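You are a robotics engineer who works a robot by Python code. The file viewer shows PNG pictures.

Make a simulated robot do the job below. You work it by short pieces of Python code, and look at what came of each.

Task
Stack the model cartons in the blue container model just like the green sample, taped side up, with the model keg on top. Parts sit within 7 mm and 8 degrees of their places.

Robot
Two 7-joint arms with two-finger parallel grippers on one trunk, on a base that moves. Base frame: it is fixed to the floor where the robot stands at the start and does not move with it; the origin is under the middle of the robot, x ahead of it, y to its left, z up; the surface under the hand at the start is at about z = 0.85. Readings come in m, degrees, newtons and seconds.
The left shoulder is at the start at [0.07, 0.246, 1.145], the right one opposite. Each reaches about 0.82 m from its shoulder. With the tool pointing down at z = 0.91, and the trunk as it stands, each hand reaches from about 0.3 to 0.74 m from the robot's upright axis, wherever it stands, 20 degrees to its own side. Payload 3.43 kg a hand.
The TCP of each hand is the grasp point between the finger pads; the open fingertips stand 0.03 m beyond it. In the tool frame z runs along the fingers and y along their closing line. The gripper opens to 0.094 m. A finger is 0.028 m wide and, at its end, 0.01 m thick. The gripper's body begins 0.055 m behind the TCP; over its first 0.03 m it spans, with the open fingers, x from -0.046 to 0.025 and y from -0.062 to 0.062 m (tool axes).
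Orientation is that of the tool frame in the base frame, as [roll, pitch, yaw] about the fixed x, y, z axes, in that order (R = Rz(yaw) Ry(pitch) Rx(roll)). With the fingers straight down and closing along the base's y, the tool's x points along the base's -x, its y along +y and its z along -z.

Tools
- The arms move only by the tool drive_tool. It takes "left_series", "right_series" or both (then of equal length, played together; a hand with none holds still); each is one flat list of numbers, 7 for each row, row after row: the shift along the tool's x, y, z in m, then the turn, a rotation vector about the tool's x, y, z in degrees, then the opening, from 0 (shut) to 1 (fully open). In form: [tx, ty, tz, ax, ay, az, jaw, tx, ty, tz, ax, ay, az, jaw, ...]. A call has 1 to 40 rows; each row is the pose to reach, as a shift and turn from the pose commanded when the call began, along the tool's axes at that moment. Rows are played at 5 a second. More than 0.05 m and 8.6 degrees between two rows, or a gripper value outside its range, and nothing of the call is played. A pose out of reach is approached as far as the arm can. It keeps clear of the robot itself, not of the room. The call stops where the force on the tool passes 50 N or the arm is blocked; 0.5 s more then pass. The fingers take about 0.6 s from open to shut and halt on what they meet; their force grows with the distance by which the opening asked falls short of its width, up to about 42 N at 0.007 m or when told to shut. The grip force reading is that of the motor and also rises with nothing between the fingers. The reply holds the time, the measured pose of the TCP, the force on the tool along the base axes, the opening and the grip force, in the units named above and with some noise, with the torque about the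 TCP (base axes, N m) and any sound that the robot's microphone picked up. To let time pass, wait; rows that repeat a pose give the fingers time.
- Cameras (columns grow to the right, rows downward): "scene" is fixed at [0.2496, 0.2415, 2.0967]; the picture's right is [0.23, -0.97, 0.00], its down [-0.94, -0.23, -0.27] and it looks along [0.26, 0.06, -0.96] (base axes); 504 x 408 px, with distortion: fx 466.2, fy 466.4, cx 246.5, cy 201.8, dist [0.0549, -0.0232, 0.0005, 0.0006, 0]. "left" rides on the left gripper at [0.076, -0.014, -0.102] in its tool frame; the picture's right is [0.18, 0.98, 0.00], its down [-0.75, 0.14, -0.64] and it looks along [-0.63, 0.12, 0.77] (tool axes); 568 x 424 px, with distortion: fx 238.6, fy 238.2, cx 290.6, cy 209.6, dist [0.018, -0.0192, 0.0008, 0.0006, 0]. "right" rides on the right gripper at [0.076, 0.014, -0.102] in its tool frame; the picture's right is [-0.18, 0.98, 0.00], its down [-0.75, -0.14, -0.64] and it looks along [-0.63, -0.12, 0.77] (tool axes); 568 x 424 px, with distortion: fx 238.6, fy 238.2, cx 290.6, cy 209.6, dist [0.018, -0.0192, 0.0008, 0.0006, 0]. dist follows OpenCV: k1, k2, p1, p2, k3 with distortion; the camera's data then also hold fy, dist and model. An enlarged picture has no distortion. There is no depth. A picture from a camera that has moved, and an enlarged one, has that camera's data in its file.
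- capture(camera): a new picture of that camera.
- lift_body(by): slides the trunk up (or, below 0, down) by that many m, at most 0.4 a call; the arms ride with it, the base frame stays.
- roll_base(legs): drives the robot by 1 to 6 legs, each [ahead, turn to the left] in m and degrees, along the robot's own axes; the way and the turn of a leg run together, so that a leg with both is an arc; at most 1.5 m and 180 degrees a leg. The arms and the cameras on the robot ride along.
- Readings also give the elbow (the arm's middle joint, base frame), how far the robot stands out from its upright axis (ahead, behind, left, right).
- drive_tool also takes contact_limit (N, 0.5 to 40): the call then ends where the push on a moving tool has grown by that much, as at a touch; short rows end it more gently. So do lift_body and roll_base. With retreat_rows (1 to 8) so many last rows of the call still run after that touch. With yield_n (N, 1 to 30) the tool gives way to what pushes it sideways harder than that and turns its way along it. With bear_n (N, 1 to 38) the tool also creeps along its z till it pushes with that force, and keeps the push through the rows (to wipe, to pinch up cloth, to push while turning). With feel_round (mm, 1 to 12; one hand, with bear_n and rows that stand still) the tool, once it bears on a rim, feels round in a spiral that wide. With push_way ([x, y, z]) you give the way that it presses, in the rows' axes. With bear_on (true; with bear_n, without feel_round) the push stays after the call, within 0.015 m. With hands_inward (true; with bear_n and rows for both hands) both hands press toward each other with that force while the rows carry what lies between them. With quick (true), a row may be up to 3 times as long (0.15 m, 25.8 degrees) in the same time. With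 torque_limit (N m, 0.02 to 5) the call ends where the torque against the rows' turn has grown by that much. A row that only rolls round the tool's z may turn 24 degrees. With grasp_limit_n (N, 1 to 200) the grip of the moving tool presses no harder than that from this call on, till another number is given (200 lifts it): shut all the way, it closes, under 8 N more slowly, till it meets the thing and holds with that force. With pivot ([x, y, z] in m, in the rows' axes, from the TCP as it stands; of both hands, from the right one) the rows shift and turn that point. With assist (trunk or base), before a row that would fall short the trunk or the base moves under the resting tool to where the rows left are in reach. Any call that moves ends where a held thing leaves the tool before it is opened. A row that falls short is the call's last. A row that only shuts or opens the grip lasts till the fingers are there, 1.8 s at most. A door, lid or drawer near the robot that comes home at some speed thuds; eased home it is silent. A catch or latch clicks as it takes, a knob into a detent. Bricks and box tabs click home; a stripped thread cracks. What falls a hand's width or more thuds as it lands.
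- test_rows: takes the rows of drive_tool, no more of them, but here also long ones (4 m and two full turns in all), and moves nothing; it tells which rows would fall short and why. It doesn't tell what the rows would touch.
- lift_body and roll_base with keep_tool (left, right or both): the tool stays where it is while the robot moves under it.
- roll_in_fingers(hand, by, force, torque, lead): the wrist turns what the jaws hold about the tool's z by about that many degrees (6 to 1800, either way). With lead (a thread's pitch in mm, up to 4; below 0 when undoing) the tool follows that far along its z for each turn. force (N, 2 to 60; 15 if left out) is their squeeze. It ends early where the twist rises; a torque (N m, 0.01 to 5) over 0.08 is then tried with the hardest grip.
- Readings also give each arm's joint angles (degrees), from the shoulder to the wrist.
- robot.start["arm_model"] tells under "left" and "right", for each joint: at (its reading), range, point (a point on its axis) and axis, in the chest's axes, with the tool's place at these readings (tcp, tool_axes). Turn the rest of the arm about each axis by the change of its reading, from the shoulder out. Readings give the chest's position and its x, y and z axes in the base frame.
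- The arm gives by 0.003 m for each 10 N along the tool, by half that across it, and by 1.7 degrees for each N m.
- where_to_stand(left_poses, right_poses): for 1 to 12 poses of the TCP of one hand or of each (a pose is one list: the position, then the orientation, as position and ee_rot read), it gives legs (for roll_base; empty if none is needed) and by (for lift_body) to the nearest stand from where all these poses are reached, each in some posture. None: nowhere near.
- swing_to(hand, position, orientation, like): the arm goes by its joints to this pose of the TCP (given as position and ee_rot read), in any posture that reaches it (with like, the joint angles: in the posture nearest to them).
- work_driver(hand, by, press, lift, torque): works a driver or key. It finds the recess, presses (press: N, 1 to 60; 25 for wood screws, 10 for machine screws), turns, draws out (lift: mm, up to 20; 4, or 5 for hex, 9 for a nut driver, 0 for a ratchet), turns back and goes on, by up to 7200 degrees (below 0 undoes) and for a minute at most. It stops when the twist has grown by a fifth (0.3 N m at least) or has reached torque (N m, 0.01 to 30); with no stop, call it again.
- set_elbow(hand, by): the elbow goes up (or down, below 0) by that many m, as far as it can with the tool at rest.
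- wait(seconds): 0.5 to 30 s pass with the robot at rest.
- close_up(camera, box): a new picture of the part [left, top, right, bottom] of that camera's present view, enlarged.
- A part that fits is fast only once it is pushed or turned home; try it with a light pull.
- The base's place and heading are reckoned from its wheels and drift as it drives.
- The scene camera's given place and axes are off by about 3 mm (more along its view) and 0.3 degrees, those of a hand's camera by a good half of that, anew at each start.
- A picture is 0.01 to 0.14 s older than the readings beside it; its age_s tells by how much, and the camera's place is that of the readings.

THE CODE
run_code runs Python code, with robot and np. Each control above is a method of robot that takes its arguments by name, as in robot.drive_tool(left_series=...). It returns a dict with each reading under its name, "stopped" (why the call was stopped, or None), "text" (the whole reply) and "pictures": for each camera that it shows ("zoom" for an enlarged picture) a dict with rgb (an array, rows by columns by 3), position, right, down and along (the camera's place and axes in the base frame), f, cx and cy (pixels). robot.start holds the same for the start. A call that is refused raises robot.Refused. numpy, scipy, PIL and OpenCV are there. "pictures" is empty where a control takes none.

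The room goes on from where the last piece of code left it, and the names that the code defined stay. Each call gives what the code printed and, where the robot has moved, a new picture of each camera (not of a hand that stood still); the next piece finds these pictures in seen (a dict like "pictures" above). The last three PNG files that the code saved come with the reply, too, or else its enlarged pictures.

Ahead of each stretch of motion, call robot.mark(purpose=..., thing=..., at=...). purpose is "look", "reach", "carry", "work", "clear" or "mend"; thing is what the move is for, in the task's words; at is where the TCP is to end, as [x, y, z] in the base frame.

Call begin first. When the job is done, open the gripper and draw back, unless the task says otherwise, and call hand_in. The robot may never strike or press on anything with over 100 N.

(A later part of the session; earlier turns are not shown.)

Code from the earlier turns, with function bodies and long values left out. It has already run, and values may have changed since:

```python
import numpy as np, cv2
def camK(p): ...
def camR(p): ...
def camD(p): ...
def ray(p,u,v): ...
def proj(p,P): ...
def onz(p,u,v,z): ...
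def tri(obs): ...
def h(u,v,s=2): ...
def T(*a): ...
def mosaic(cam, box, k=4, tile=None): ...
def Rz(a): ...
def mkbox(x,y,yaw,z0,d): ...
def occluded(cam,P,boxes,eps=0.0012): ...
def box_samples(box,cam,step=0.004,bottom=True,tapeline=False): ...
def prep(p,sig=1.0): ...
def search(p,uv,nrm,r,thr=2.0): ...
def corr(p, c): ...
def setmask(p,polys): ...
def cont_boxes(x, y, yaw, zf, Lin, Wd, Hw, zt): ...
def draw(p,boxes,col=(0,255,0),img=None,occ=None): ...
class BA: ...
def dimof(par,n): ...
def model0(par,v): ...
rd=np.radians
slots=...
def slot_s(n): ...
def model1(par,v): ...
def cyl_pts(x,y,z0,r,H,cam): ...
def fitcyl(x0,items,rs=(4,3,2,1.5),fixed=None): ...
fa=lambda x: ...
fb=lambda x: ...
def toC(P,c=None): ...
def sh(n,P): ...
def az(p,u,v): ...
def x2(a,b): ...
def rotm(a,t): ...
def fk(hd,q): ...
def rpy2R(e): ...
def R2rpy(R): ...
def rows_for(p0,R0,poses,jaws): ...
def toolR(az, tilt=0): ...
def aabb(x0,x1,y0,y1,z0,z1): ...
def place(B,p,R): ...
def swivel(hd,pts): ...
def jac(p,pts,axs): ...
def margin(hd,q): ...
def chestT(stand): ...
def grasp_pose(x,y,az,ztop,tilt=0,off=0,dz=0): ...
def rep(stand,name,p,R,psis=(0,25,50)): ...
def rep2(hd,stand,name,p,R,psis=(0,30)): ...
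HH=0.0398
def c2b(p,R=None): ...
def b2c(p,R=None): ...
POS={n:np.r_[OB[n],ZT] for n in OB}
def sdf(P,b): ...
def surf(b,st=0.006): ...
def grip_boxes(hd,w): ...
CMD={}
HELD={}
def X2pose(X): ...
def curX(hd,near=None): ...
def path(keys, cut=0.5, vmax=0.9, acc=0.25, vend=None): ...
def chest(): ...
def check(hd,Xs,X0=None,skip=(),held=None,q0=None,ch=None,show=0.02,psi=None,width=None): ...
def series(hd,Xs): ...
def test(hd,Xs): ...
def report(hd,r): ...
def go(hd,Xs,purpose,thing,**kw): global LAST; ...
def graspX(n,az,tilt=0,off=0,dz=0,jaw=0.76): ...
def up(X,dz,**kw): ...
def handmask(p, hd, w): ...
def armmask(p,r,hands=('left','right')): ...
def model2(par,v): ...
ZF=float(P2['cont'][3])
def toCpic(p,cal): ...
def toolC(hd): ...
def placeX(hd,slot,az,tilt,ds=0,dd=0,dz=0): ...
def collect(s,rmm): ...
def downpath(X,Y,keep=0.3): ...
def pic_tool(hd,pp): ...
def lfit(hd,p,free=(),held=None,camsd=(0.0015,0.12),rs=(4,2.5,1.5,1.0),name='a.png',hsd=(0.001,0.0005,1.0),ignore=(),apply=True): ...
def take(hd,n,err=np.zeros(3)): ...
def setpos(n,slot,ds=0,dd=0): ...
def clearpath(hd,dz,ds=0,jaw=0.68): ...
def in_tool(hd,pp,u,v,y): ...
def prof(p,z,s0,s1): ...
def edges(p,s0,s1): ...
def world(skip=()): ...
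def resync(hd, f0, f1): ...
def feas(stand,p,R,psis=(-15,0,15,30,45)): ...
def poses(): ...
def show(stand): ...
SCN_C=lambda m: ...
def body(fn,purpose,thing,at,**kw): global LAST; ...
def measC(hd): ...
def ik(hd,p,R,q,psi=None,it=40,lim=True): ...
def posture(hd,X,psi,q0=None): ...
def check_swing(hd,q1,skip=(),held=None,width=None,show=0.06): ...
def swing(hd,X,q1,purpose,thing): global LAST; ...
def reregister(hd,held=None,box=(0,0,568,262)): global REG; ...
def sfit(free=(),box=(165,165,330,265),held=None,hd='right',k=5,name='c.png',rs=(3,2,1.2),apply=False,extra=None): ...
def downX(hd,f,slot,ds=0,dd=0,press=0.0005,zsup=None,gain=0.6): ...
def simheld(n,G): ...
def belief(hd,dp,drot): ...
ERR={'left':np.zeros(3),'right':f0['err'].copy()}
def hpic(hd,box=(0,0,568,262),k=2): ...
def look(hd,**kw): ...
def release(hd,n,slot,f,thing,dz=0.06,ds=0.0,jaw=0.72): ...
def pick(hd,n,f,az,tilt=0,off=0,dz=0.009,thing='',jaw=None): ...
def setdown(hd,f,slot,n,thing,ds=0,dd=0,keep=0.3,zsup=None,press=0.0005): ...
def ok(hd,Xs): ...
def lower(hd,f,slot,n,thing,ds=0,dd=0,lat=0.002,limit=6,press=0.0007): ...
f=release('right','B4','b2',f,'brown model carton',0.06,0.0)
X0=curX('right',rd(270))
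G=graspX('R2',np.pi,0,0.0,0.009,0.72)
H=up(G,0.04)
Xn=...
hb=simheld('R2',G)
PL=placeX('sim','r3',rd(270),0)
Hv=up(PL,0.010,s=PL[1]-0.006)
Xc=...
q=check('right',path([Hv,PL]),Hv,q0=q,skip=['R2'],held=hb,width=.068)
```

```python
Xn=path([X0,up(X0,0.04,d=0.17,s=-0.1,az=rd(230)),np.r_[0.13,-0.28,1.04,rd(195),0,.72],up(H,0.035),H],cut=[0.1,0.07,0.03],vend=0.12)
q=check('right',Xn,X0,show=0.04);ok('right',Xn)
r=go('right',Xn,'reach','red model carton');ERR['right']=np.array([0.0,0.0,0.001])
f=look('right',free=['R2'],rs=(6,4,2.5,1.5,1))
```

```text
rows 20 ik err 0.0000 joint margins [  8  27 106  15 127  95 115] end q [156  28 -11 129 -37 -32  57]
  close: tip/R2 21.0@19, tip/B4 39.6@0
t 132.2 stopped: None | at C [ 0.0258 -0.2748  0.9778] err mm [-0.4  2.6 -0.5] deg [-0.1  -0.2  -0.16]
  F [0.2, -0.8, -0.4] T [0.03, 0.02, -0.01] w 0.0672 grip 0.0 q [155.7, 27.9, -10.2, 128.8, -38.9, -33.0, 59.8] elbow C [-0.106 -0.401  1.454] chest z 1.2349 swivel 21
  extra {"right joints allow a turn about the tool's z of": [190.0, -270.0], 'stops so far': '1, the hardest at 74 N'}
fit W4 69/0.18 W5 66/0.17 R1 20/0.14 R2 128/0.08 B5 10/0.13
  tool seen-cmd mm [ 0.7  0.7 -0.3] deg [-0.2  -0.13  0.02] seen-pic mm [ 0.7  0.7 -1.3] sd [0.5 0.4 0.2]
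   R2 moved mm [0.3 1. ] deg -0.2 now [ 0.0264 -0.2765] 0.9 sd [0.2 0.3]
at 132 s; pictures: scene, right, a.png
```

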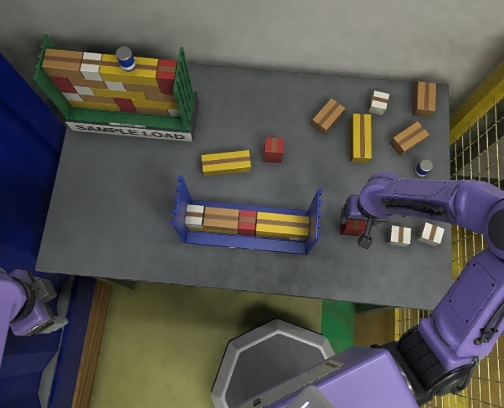

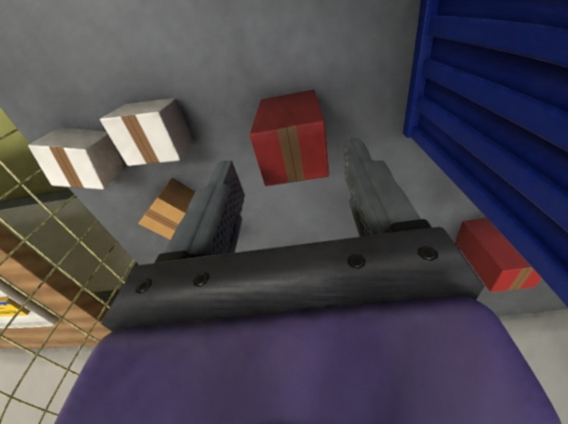

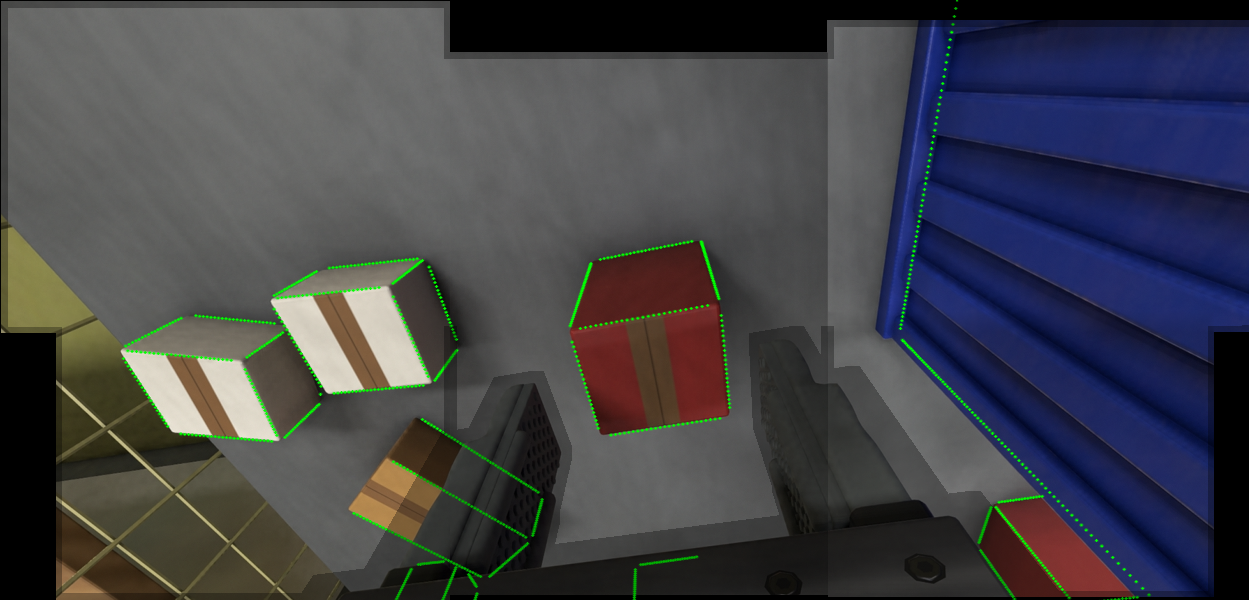

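```python
f=pick('right','R2',f,np.pi,off=0.001,thing='red model carton')
hb=HELD['right'];X0=curX('right',np.pi);PL=placeX('right','r3',rd(270),0);Hv=up(PL,0.010,s=PL[1]-0.007)
Xc=path([X0,up(X0,0.07),np.r_[0.17,-0.27,1.06,rd(200),0,0],np.r_[0.15,0.0,1.09,rd(245),0,0],up(Hv,0.05,s=Hv[1]-0.025),Hv],cut=[0.04,0.09,0.1,0.035],vend=0.1)
q=check('right',Xc,X0,held=hb,width=.05,show=0.04);ok('right',Xc)
r=go('right',Xc,'carry','red model carton');ERR['right']=np.array([-0.001,0.0012,0.0])
f=look('right',held='R2',rs=(3,2,1.5,1));sp=sfit([],held=f['box'])
```

```text
t 135.9 stopped: None | at C [ 0.0239 -0.2725  0.9394] err mm [-0.8  4.7  0.8] deg [-0.2  -0.3  -0.17]
  F [-0.6, 0.3, 0.8] T [-0.02, -0.01, 0.0] w 0.0496 grip 20.6 q [146.7, 25.8, -9.4, 126.8, -42.6, -24.5, 60.3] elbow C [-0.077 -0.374  1.432] chest z 1.2349 swivel 16
  extra {'left_mean force': [0.11, -0.07, -0.15], 'right_mean force': [-0.08, -0.09, 0.09], "right joints allow a turn about the tool's z of": [200.0, -260.0], 'stops so far': '1, the hardest at 74 N'}
fit W4 125/0.18 W5 52/0.13 R1 12/0.15 B5 13/0.27 held 89/0.04
  tool seen-cmd mm [1.  1.4 0.5] deg [-0.19 -0.16 -0.06] seen-pic mm [0.3 0.6 0.7] sd [0.4 0.5 0.3]
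   held delta mm [ 0.4  0.2 -0.7] deg [-0.06 -0.22  0.03] | centre [ 0.0264 -0.2763] underside 0.8498 yaw -179.14 up [0.06 0.13]
 rows 23 ik err 0.0000 joint margins [  9  19 102  15 121  83 112] end q [118  -4  45  67 -19 -77  10]
  close: held/table -0.5@0, held/wl 8.8@22, held/W3 9.9@22, held/B4 10.1@22, fin/wl 15.6@22, tip/wl 17.1@22, body/wl 28.4@22, lump/wl 30.9@22
t 140.6 stopped: None | at C [0.0004 0.1305 1.0395] err mm [ 0.6  3.1 -1. ] deg [-0.2  -0.1  -0.07]
  F [0.2, -0.1, 0.1] T [-0.03, -0.01, 0.04] w 0.0496 grip 20.2 q [117.7, -5.1, 44.1, 65.9, -18.7, -77.1, 10.2] elbow C [-0.08  -0.173  1.35 ] chest z 1.2345 swivel 36
  extra {"right joints allow a turn about the tool's z of": [110.0, -210.0], 'stops so far': '1, the hardest at 74 N'}
fit wl 36/0.20 fl 47/0.25 B4 47/0.13 Y4 112/0.22 held 89/0.20
  tool seen-cmd mm [-1.6  1.7 -0.6] deg [ 0.01 -0.16  0.17] seen-pic mm [-0.6  0.5 -0.6] sd [0.4 0.6 0.4]
   held delta mm [ 0.6 -0.2  0.1] deg [-0.  -0.5  0.5] | centre [-0.0017  0.1291] underside 0.9507 yaw -89.30 up [-0.11  0.72]
scene fit wl 48/0.43 wr 37/0.29 W3 22/0.24 R1 18/0.11 R3 17/0.04 B4 41/0.17 B6 10/0.24 Y1 39/0.15 Y3 14/0.34 Y4 4/0.16 held 22/0.18
   held off by mm [0.7 0.9] deg -0.34 sd [0.3 0.4]
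at 141 s; pictures: scene, right, b.png, a.png, c.png
```

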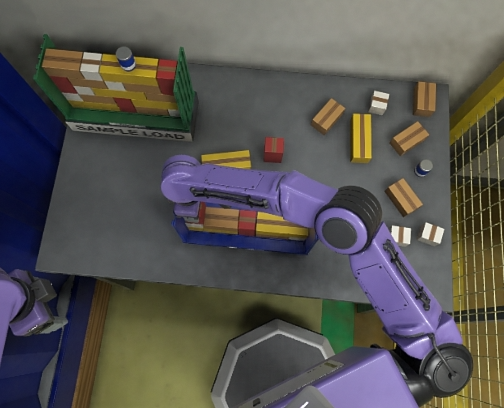

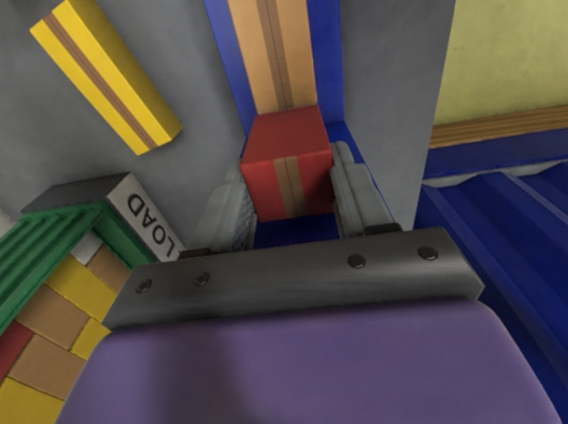

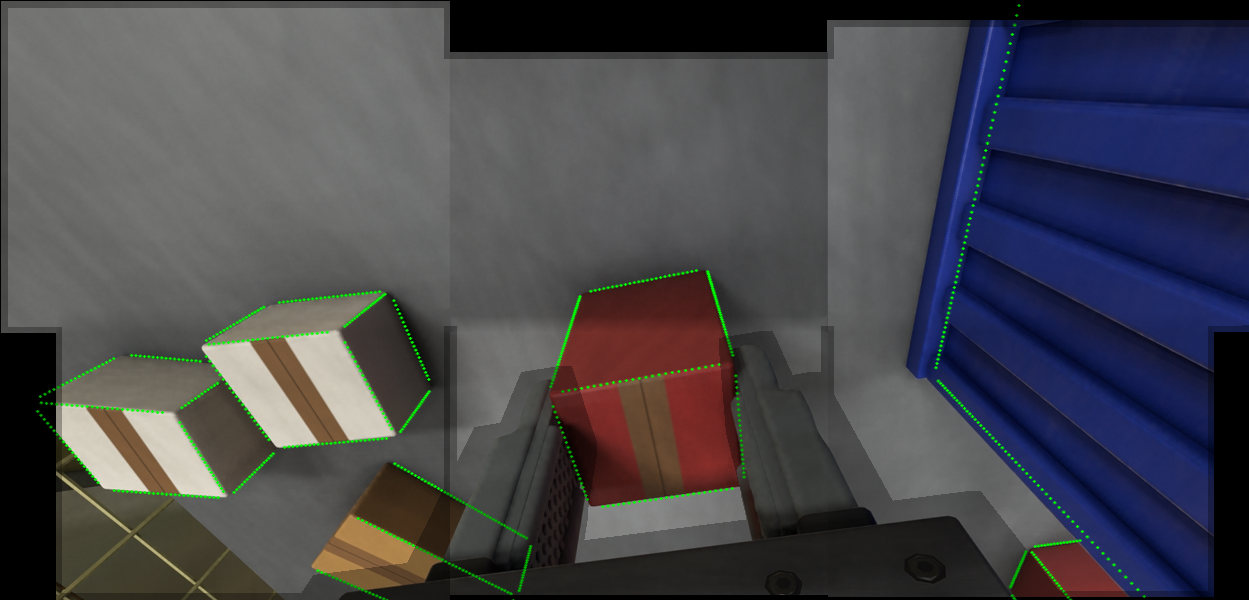

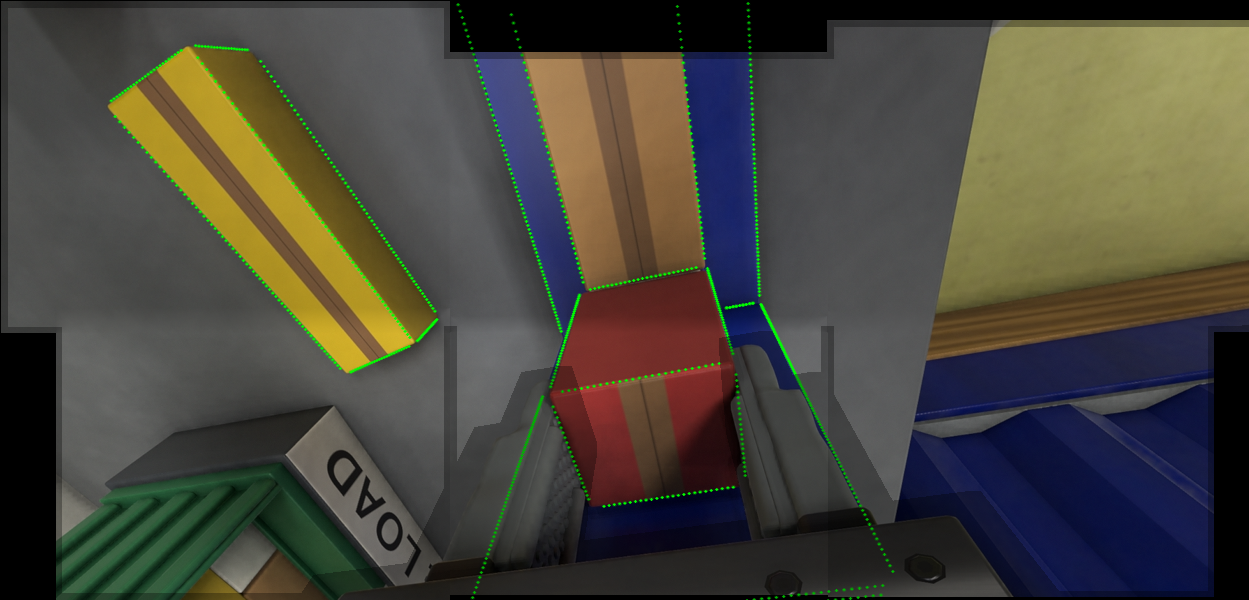

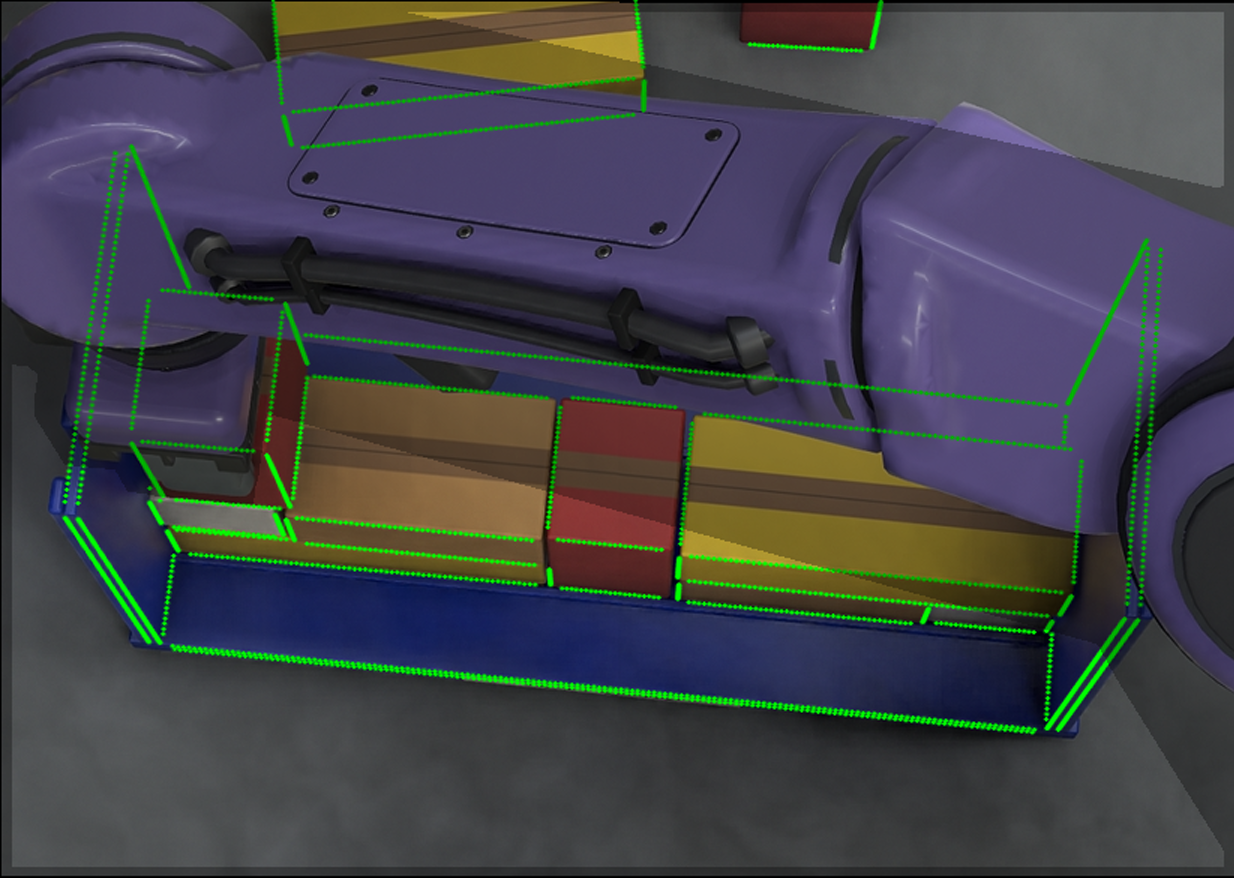

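```python
f['box']=(f['box'][0]+[0.0004,0.0006,0],*f['box'][1:]);f0=f
r,f=setdown('right',f,'r3','R2','red model carton',ds=0.0005,dd=-0.0002,press=0.0007)
```

```text
shift mm [  1.1   5.4 -10.3] turn [-0.42  0.43]
t 142.2 stopped: None | at C [0.0013 0.1367 1.0302] err mm [ 0.4  3.9 -0. ] deg [-0.23  0.    0.05]
  F [-0.3, 0.0, 3.2] T [-0.02, 0.02, 0.0] w 0.0496 grip 20.4 q [116.0, -6.2, 43.7, 64.0, -18.8, -76.4, 9.9] elbow C [-0.083 -0.168  1.342] chest z 1.2345 swivel 36
  extra {'left_mean force': [-0.14, 0.02, 0.58], 'right_mean force': [-0.3, 0.52, 2.0], "right joints allow a turn about the tool's z of": [110.0, -210.0], 'stops so far': '1, the hardest at 74 N'}
fit wl 52/0.09 fl 44/0.23 B4 58/0.11 Y4 112/0.19 held 88/0.25
  tool seen-cmd mm [-2.   2.1  0.4] deg [-0.08 -0.16  0.19] seen-pic mm [-0.3  0.4  1. ] sd [0.3 0.4 0.4]
   held delta mm [ 0.3 -0.2  0.1] deg [-0.16 -0.59  0.47] | centre [-0.0011  0.1349] underside 0.9415 yaw -89.22 up [0.05 0.96]
at 142 s; pictures: scene, right, a.png
```

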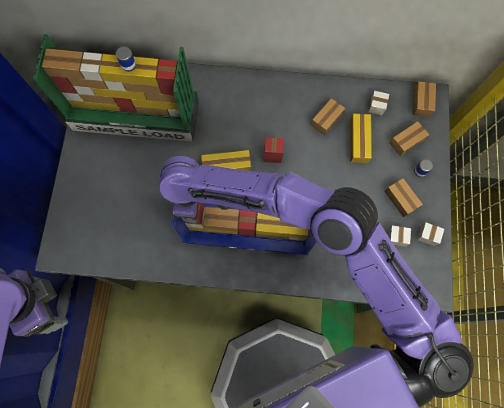

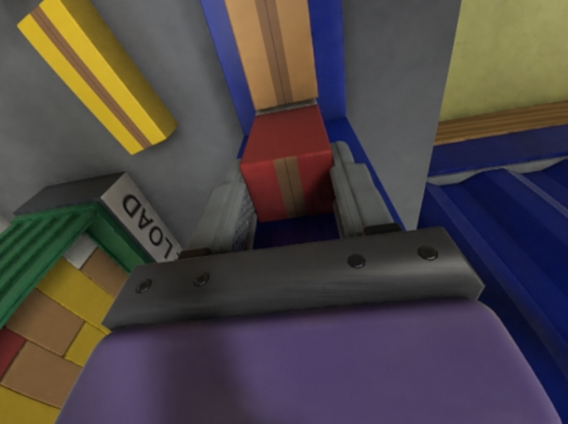

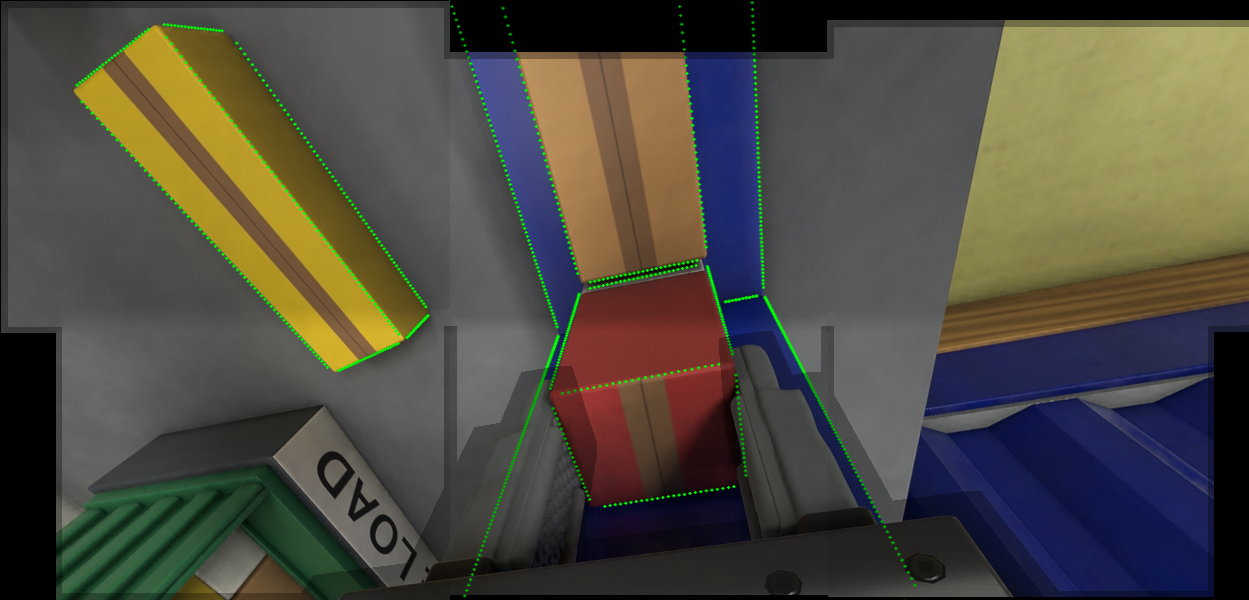

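```python
f['box']=(f['box'][0]+[0,0.0013,0],*f['box'][1:])
f=release('right','R2','r3',f,'red model carton',0.055,-0.006)
X0=curX('right',rd(270))
G=graspX('W4',np.pi,0,0.0,0.009,0.70);H=up(G,0.04)
Xn=path([X0,up(X0,0.02,d=0.17,s=-0.12,az=rd(220)),np.r_[0.12,-0.39,1.0,rd(180),0,.70],up(H,0.03),H],cut=[0.12,0.08,0.025],vend=0.12)
q=check('right',Xn,X0,show=0.07);test('right',Xn);q=check('right',path([H,G]),H,q0=q,show=0.03)
hb=simheld('W4',G);PL=placeX('sim','w3',rd(270),0);Hv=up(PL,0.010,s=PL[1]-0.007)
Xc=path([G,up(G,0.08),np.r_[0.16,-0.34,1.02,rd(185),0,0],np.r_[0.15,-0.04,1.07,rd(240),0,0],up(Hv,0.05,s=Hv[1]-0.025),Hv],cut=[0.04,0.09,0.1,0.035])
q=check('right',Xc,G,q0=q,skip=['W4'],held=hb,width=.05,show=0.07);q=check('right',path([Hv,PL]),Hv,q0=q,skip=['W4'],held=hb,width=.068)
```

```text
t 144.1 stopped: None | at C [0.0006 0.1299 1.0851] err mm [-0.2  3.1 -0.1] deg [-0.23  0.    0.05]
  F [-0.4, -0.2, -0.9] T [0.0, -0.01, 0.02] w 0.0674 grip 0.0 q [121.9, -3.5, 46.3, 66.1, -15.4, -82.3, 11.7] elbow C [-0.087 -0.186  1.369] chest z 1.2343 swivel 36
  extra {"right joints allow a turn about the tool's z of": [110.0, -230.0], 'stops so far': '1, the hardest at 74 N'}
fit wl 58/0.09 fl 48/0.20 R1 3/0.14 R2 125/0.12 B4 38/0.15 Y4 112/0.23
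  tool seen-cmd mm [-1.8  1.1 -0.5] deg [-0.1  -0.1   0.15] seen-pic mm [ 0.1 -0.9 -0.9] sd [0.4 0.4 0.4]
   R2 moved mm [ 0.6 -0.2] deg -0.8 now [-0.0005  0.136 ] 89.2 sd [0.2 0.2]
 rows 23 ik err 0.0000 joint margins [  0  20 101  13 114  82 124] end q [162  38 -36 130 -50 -24  48]
  close: tip/wl 17.1@0, tip/W4 20.6@22, tip/W5 21.2@22, fin/wl 23.7@0, tip/R2 35.0@1, fin/W5 49.2@22, fin/W4 49.6@22, tip/B5 52.3@22, fin/wr 55.4@11, tip/table 58.8@22, tip/wr 59.3@10, upper/fence 62.7@16, fin/R2 64.8@0, fin/B5 68.1@22
  test: every row is in reach
 rows 5 ik err 0.0000 joint margins [  8  61 111  14 108 140 122] end q [151  39 -32 127 -56 -16  50]
  close: tip/W4 7.9@2, tip/W5 9.4@2, fin/W5 9.9@4, fin/W4 12.0@4, tip/table 18.8@4
 rows 22 ik err 0.0000 joint margins [  0  25 105  13 108  90 122] end q [119   2  42  80 -27 -67  10]
  close: held/table 0.0@0, held/R2 9.7@21, held/B4 10.0@21, held/W3 14.3@21, fin/W5 14.4@0, fin/R2 15.7@21, tip/R2 17.2@21, tip/W5 17.2@0, tip/table 18.8@0, held/W5 28.1@0, tip/B4 28.8@21, lump/wl 29.5@21, tip/W3 33.8@21, body/R2 34.6@21, held/B5 37.0@3, lump/R2 37.2@21, held/R3 40.0@20, fin/B5 45.7@0, tip/B5 46.2@0, fin/table 48.8@0, body/wl 49.5@21, held/Y3 49.8@21, held/wl 54.0@21, tip/R3 55.2@21, wrist/wl 56.2@21, flange/wl 57.3@21, body/wr 57.3@10, fin/wr 58.3@11, fin/B4 58.8@21, fin/wl 60.0@21, fin/W3 61.0@21, tip/wl 61.5@21, held/wr 61.9@11, tip/wr 62.6@11, body/W5 64.2@0, lump/B5 68.3@0, tip/Y3 68.6@21
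 rows 3 ik err 0.0000 joint margins [ 51  23 105  64 137  97 162] end q [117   0  42  77 -27 -67  10]
  close: held/B4 -0.0@2, held/R2 2.7@2, held/W3 3.3@2, fin/R2 12.4@2, tip/R2 13.6@2
at 144 s; pictures: scene, right, b.png
```

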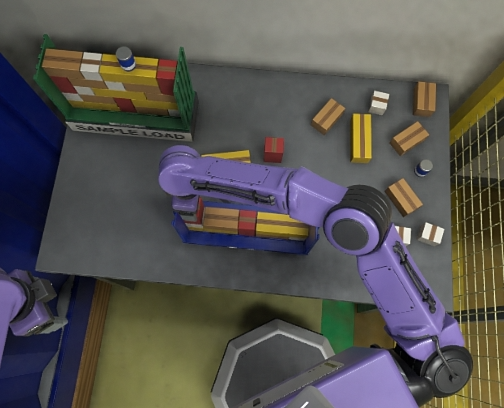

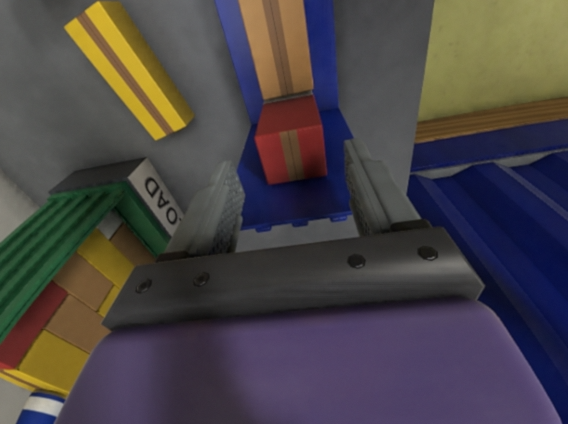

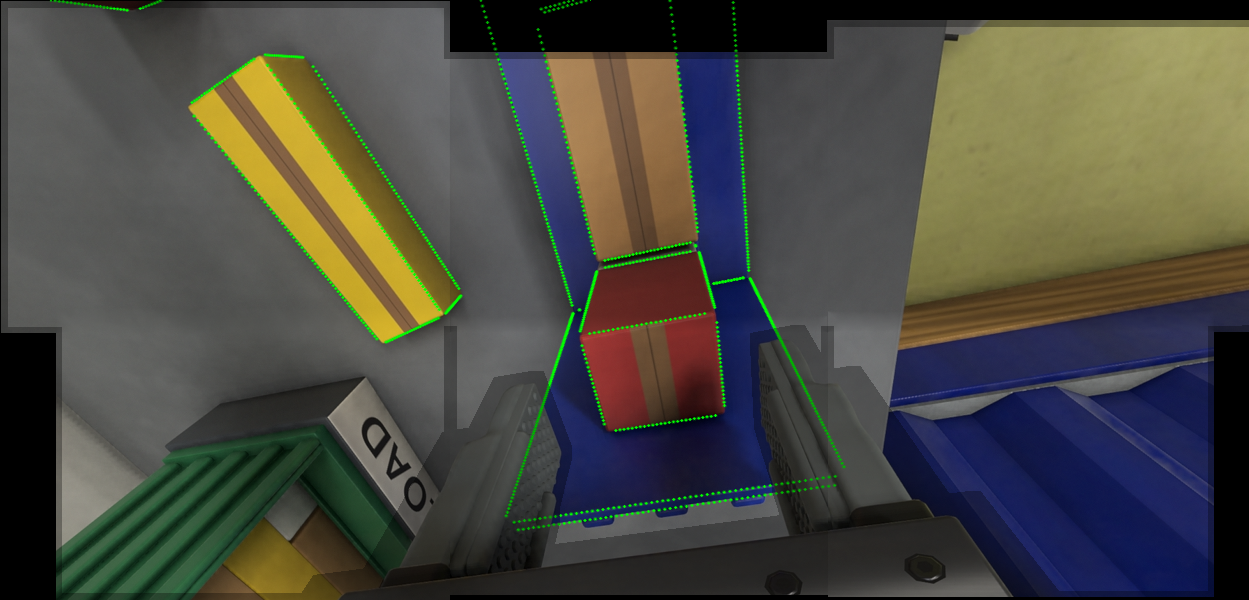

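```python
Xn=path([X0,up(X0,0.0,d=0.18,s=-0.12,az=rd(220)),np.r_[0.13,-0.39,0.98,rd(180),0,.70],up(H,0.02),H],cut=[0.12,0.08,0.025],vend=0.12)
q=check('right',Xn,X0,show=0.07);ok('right',Xn)
r=go('right',Xn,'reach','white model carton');ERR['right']=np.array([0.0,0.0005,0.0005])
f=look('right',free=['W4'],rs=(6,4,2.5,1.5,1))
```

```text
rows 23 ik err 0.0000 joint margins [  4  20 101  14 115  82 126] end q [162  37 -35 130 -49 -24  46]
  close: tip/wl 17.1@0, tip/W4 20.6@22, tip/W5 21.2@22, fin/wl 23.7@0, tip/R2 34.4@1, tip/B5 47.5@18, fin/W5 49.2@22, fin/W4 49.6@22, tip/table 58.8@22, fin/R2 64.4@1, fin/wr 64.8@10, fin/B5 68.1@22, body/wr 68.5@11, tip/wr 68.9@10, upper/fence 69.6@16
t 148.8 stopped: None | at C [ 0.0118 -0.4006  0.9393] err mm [0.6 2.  0.8] deg [-0.13 -0.39 -0.11]
  F [-0.2, -0.3, 0.5] T [-0.02, 0.01, 0.02] w 0.0663 grip 0.0 q [158.4, 32.9, -34.7, 130.6, -40.5, -19.4, 38.7] elbow C [-0.105 -0.437  1.443] chest z 1.2348 swivel 13
  extra {"right joints allow a turn about the tool's z of": [220.0, -230.0], 'stops so far': '1, the hardest at 74 N'}
fit W4 101/0.11 W5 58/0.09 B5 49/0.20
  tool seen-cmd mm [0.3 0.3 1.1] deg [-0.13 -0.17 -0.19] seen-pic mm [ 0.3 -0.2  0.6] sd [0.6 0.5 0.4]
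   W4 moved mm [0.1 0.2] deg 0.6 now [ 0.0114 -0.4024] -3.4 sd [0.2 0.3]
at 149 s; pictures: scene, right, a.png
```

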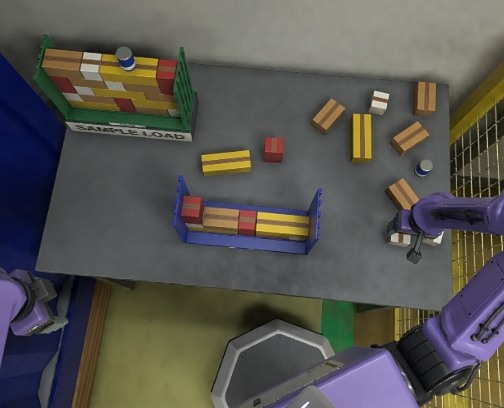

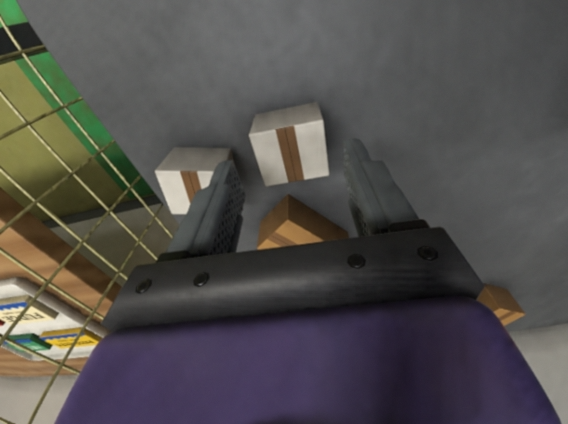

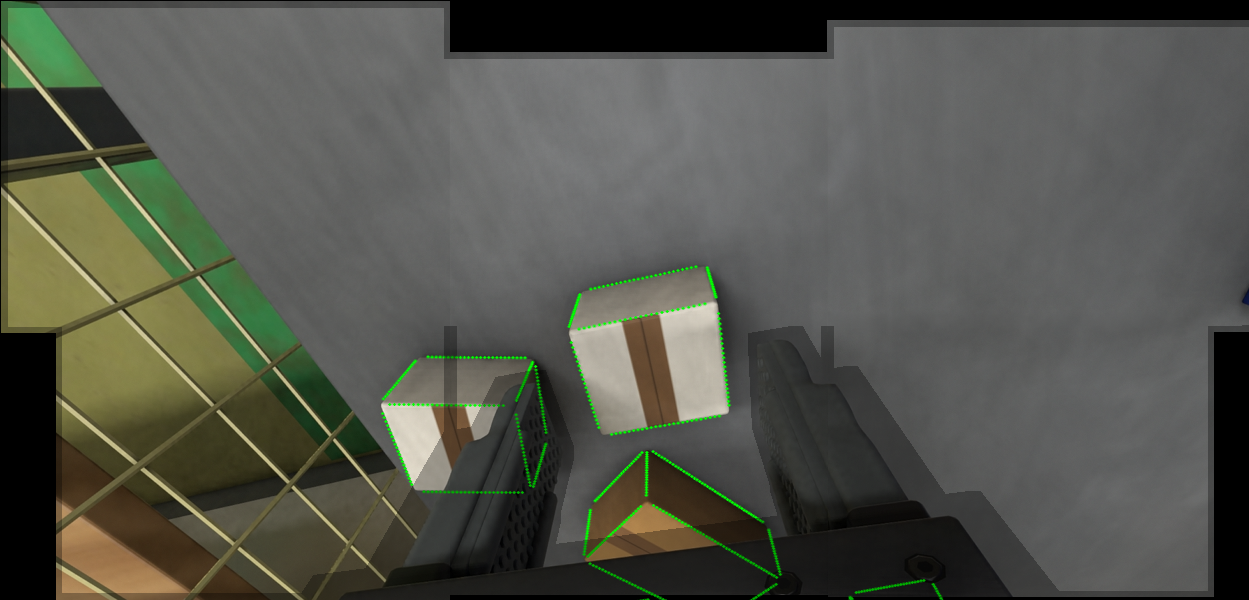

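```python
f=pick('right','W4',f,np.pi,off=0.001,thing='white model carton')
hb=HELD['right'];X0=curX('right',np.pi);PL=placeX('right','w3',rd(270),0,ds=0.001);Hv=up(PL,0.010,s=PL[1]-0.008)
Xc=path([X0,up(X0,0.085),np.r_[0.17,-0.34,1.01,rd(185),0,0],np.r_[0.15,-0.04,1.07,rd(240),0,0],up(Hv,0.05,s=Hv[1]-0.025),Hv],cut=[0.035,0.09,0.1,0.035],vend=0.1)
q=check('right',Xc,X0,held=hb,width=.05,show=0.04);ok('right',Xc)
r=go('right',Xc,'carry','white model carton');ERR['right']=np.array([-0.001,0.0015,-0.0005])
f=look('right',held='W4',rs=(3,2,1.5,1));sp=sfit(['R2'],held=f['box'])
```

```text
t 152.5 stopped: None | at C [ 0.0089 -0.3999  0.8975] err mm [-1.1  2.7  0. ] deg [-0.11 -0.19 -0.31]
  F [-0.5, 0.2, 0.8] T [0.03, -0.02, -0.02] w 0.0492 grip 20.4 q [146.7, 34.1, -31.0, 127.3, -43.5, -11.0, 38.6] elbow C [-0.071 -0.42   1.416] chest z 1.2348 swivel 8
  extra {'left_mean force': [0.01, 0.0, 0.22], 'right_mean force': [0.13, 0.03, -0.1], "right joints allow a turn about the tool's z of": [230.0, -240.0], 'stops so far': '1, the hardest at 74 N'}
fit W5 53/0.11 B5 19/0.18 held 59/0.06
  tool seen-cmd mm [ 0.3  0.  -0.2] deg [-0.11 -0.24 -0.29] seen-pic mm [-0.  -0.3 -1.3] sd [0.6 0.5 0.5]
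   held delta mm [-0.2  0.4  0.8] deg [0.04 0.25 0.01] | centre [ 0.0116 -0.4032] underside 0.8492 yaw 176.37 up [-0.49  0.16]
 rows 25 ik err 0.0000 joint margins [  2  23 107  13 121  92 134] end q [120   0  39  80 -24 -65   7]
  close: held/table -0.4@0, held/R2 9.6@24, held/B4 9.9@24, fin/W5 13.9@0, held/W3 14.3@24, fin/R2 16.8@24, tip/W5 17.2@0, tip/table 17.7@0, tip/R2 18.3@24, held/W5 27.6@0, tip/B4 28.0@24, lump/wl 30.7@24, tip/W3 33.8@24, body/R2 34.0@24, lump/R2 36.4@24, held/B5 37.3@2, held/R3 39.9@22
t 157.7 stopped: None | at C [-0.0004  0.0839  0.9985] err mm [ 0.   2.1 -0.7] deg [-0.1  -0.3  -0.37]
  F [0.2, 0.2, -0.9] T [-0.02, 0.0, -0.02] w 0.0492 grip 20.3 q [122.4, -3.0, 35.4, 79.6, -19.1, -62.5, 4.3] elbow C [-0.085 -0.188  1.367] chest z 1.2348 swivel 28
  extra {"right joints allow a turn about the tool's z of": [100.0, -210.0], 'stops so far': '1, the hardest at 74 N'}
fit fl 84/0.27 R1 29/0.20 R2 3/0.12 R3 33/0.29 B4 44/0.15 Y4 108/0.20 held 60/0.07
  tool seen-cmd mm [-0.9  0.9 -1.2] deg [ 0.07 -0.4  -0.11] seen-pic mm [ 0.1 -0.6 -0.7] sd [0.3 0.3 0.2]
   held delta mm [ 0.1 -0.1  0.2] deg [ 0.05  0.17 -0.02] | centre [-0.0009  0.0839] underside 0.9502 yaw -90.11 up [-0.49 -0.49]
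scene fit wl 68/0.40 wr 45/0.37 W1 4/0.52 W3 19/0.34 R1 18/0.09 R2 34/0.03 R3 17/0.06 B4 26/0.28 B6 10/0.23 Y1 51/0.13 Y3 15/0.43 Y4 8/0.26 held 7/0.16
   R2 moved mm [ 0.6 -0.2] deg 0.6 now [0.0001 0.1357] sd [0.3 0.3]
   held off by mm [ 2.6 -0.5] deg 0.27 sd [2.6 0.6]
at 158 s; pictures: scene, right, b.png, a.png, c.png
```

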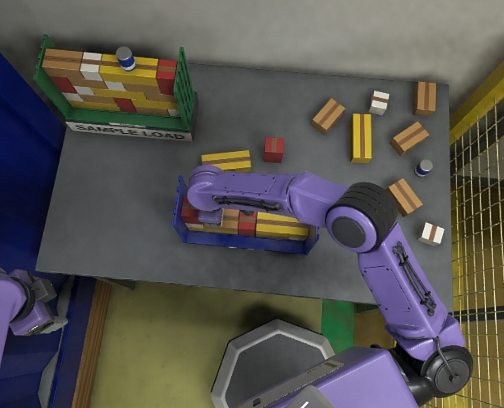

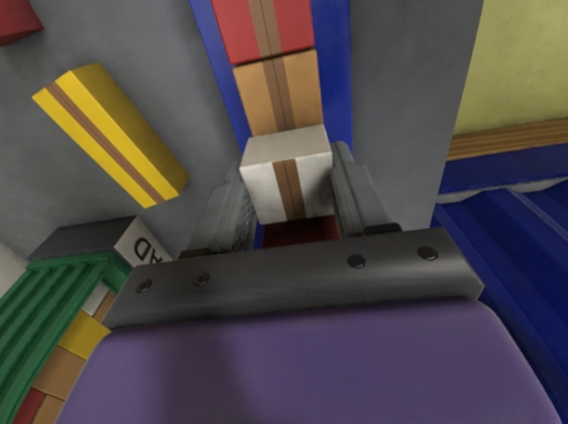

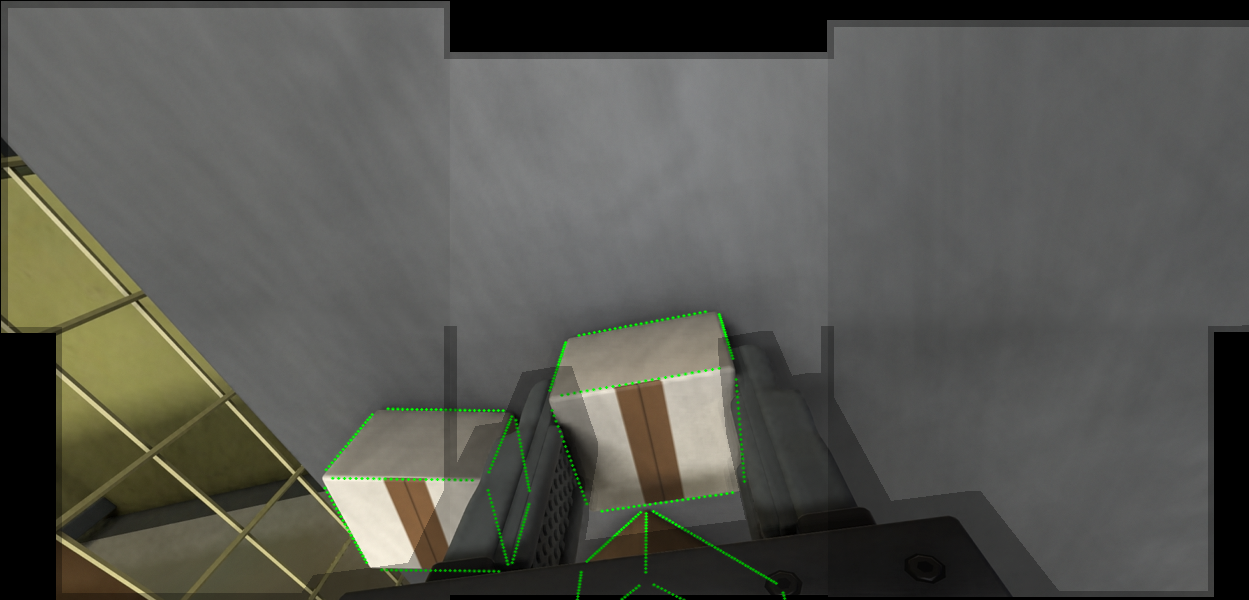

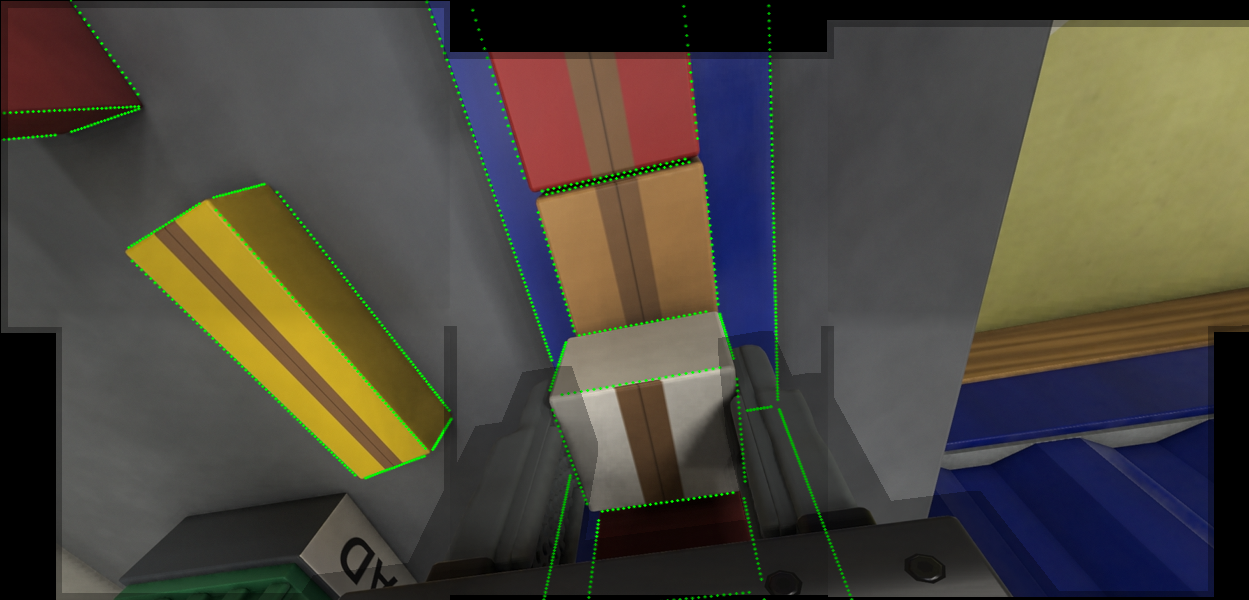

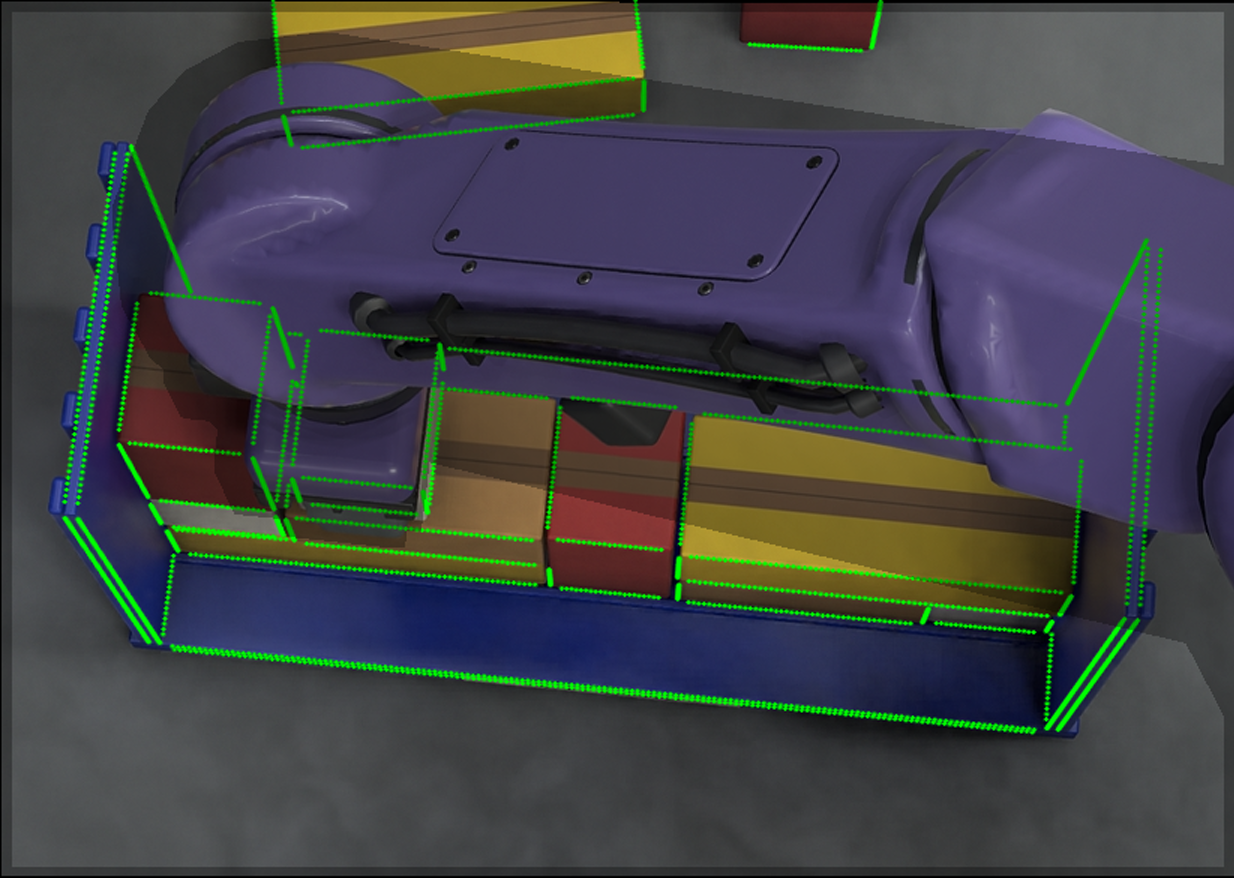

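```python
POS['R2'][:3]=[-0.0002,0.1358,np.pi/2]
def seated(r,f,slot):
    c,R,hs=f['box'];dz=c[2]-hs[2]-(ZF+slots[slot][3]*HH)
    assert r['stopped'] is None and abs(dz)<0.0015 and abs(c[0])<0.003 and abs(c[1]-slot_s(slot))<0.004 and r['right_force'][2]<7,('not seated',dz)
f0=f
r,f=setdown('right',f,'w3','W4','white model carton',ds=0.0013,dd=-0.0002,press=0.0007);seated(r,f,'w3')
f=release('right','W4','w3',f,'white model carton',0.06,-0.008)
X0=curX('right',rd(270))
G=graspX('B5',rd(217),rd(-8),0.0,0.0105,0.74);H=up(G,0.04)
Xn=path([X0,up(X0,0.02,d=0.19,s=-0.12,az=rd(240)),up(H,0.07,d=H[0]+0.03,s=H[1]+0.02),H],cut=[0.12,0.05],vend=0.12)
q=check('right',Xn,X0,show=0.07);test('right',Xn);q=check('right',path([H,G]),H,q0=q,show=0.05)
hb=simheld('B5',G);PL=placeX('sim','b3',rd(270),rd(-8));Hv=up(PL,0.010,s=PL[1]+0.007)
Xc=path([G,up(G,0.11),np.r_[0.2,-0.22,1.07,rd(240),rd(-8),0],np.r_[0.11,-0.05,1.07,rd(265),rd(-8),0],up(Hv,0.045,s=Hv[1]+0.025),Hv],cut=[0.05,0.09,0.07,0.035])
q=check('right',Xc,G,q0=q,skip=['B5'],held=hb,width=.05,show=0.05);q=check('right',path([Hv,PL]),Hv,q0=q,skip=['B5'],held=hb,width=.068,show=0.03)
```

```text
shift mm [ 0.7  7.6 -9.7] turn [ 0.06 -0.29]
t 159.4 stopped: None | at C [-0.0002  0.0933  0.9889] err mm [-0.4  3.9 -0.6] deg [-0.31 -0.4  -0.23]
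  F [0.4, -1.0, -0.1] T [-0.02, 0.03, -0.01] w 0.0492 grip 20.1 q [120.2, -4.8, 35.3, 76.4, -18.5, -63.5, 4.4] elbow C [-0.084 -0.176  1.355] chest z 1.2339 swivel 28
  extra {'left_mean force': [-0.18, 0.07, -0.16], 'right_mean force': [0.06, -0.2, 0.26], "right joints allow a turn about the tool's z of": [100.0, -210.0], 'stops so far': '1, the hardest at 74 N'}
fit fl 83/0.31 R1 20/0.19 R3 27/0.23 B4 32/0.13 Y4 112/0.14 held 60/0.06
  tool seen-cmd mm [-1.8  1.8 -0.2] deg [-0.17 -0.4  -0.1 ] seen-pic mm [-0.9  0.8  1. ] sd [0.3 0.4 0.3]
   held delta mm [ 0. -0. -0.] deg [ 0.03  0.09 -0.03] | centre [-0.0011  0.092 ] underside 0.9415 yaw -90.07 up [-0.52 -0.05]
t 161.3 stopped: None | at C [-0.0012  0.0856  1.0478] err mm [-1.4  4.2 -1.7] deg [-0.31 -0.4  -0.23]
  F [0.4, 0.0, -0.6] T [0.0, 0.0, 0.01] w 0.0681 grip 0.1 q [126.8, -1.2, 38.4, 79.4, -15.9, -70.0, 6.3] elbow C [-0.09  -0.201  1.388] chest z 1.2341 swivel 29
  extra {"right joints allow a turn about the tool's z of": [100.0, -230.0], 'stops so far': '1, the hardest at 74 N'}
fit wl 52/0.19 fl 61/0.28 W4 102/0.15 R1 56/0.14 R2 60/0.39 R3 20/0.15 B4 48/0.07 Y4 105/0.25
  tool seen-cmd mm [-1.8  2.7 -2. ] deg [-0.26 -0.39 -0.06] seen-pic mm [ 0.   0.9 -1.8] sd [0.2 0.3 0.2]
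   W4 moved mm [ 0.1 -0.3] deg -0.2 now [-0.001   0.0917] 89.8 sd [0.2 0.2]
 rows 21 ik err 0.0000 joint margins [ 18  23 109  43 128  93 163] end q [149  50 -17 101 -36 -55   6]
  close: tip/R2 20.9@0, tip/B5 21.2@20, fin/R2 34.6@0, tip/K 35.3@19, tip/W4 39.0@1, fin/K 46.3@20, fin/B5 49.3@20, lump/wl 50.2@0, tip/table 58.6@20, fin/wl 61.5@0, body/wl 62.7@0, fin/wr 62.9@9, tip/wl 63.1@0, tip/wr 67.3@9, fin/W4 68.9@0, upper/fence 69.6@20
  test: every row is in reach
 rows 5 ik err 0.0000 joint margins [ 21  73 130  43 125 109 166] end q [140  52 -13  98 -39 -51   6]
  close: tip/B5 9.8@3, fin/B5 12.9@4, tip/table 18.6@4, fin/K 26.0@4, tip/K 31.6@4, fin/table 48.1@4
 rows 19 ik err 0.0000 joint margins [ 12  38 119  31 125  84 165] end q [139  16  24 113 -32 -57   3]
  close: held/table 0.0@0, held/wr 9.0@18, held/Y1 10.0@18, tip/table 18.6@0, tip/Y1 28.6@18, fin/K 33.6@0, cam/wr 35.6@18, body/wr 37.1@18, tip/wr 37.2@18, tip/K 39.6@0, fin/wr 39.9@18, held/R3 40.2@17, held/W5 41.7@0, held/K 45.0@0, fin/table 48.1@0, held/W1 49.8@18, held/B6 49.8@18
 rows 3 ik err 0.0000 joint margins [ 31  39 123  30 130 107 169] end q [138  16  23 114 -34 -55   3]
  close: held/Y1 -0.0@2, held/wr 2.0@2, tip/Y1 20.0@2, cam/wr 27.4@2
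at 161 s; pictures: scene, right, a.png, b.png
```

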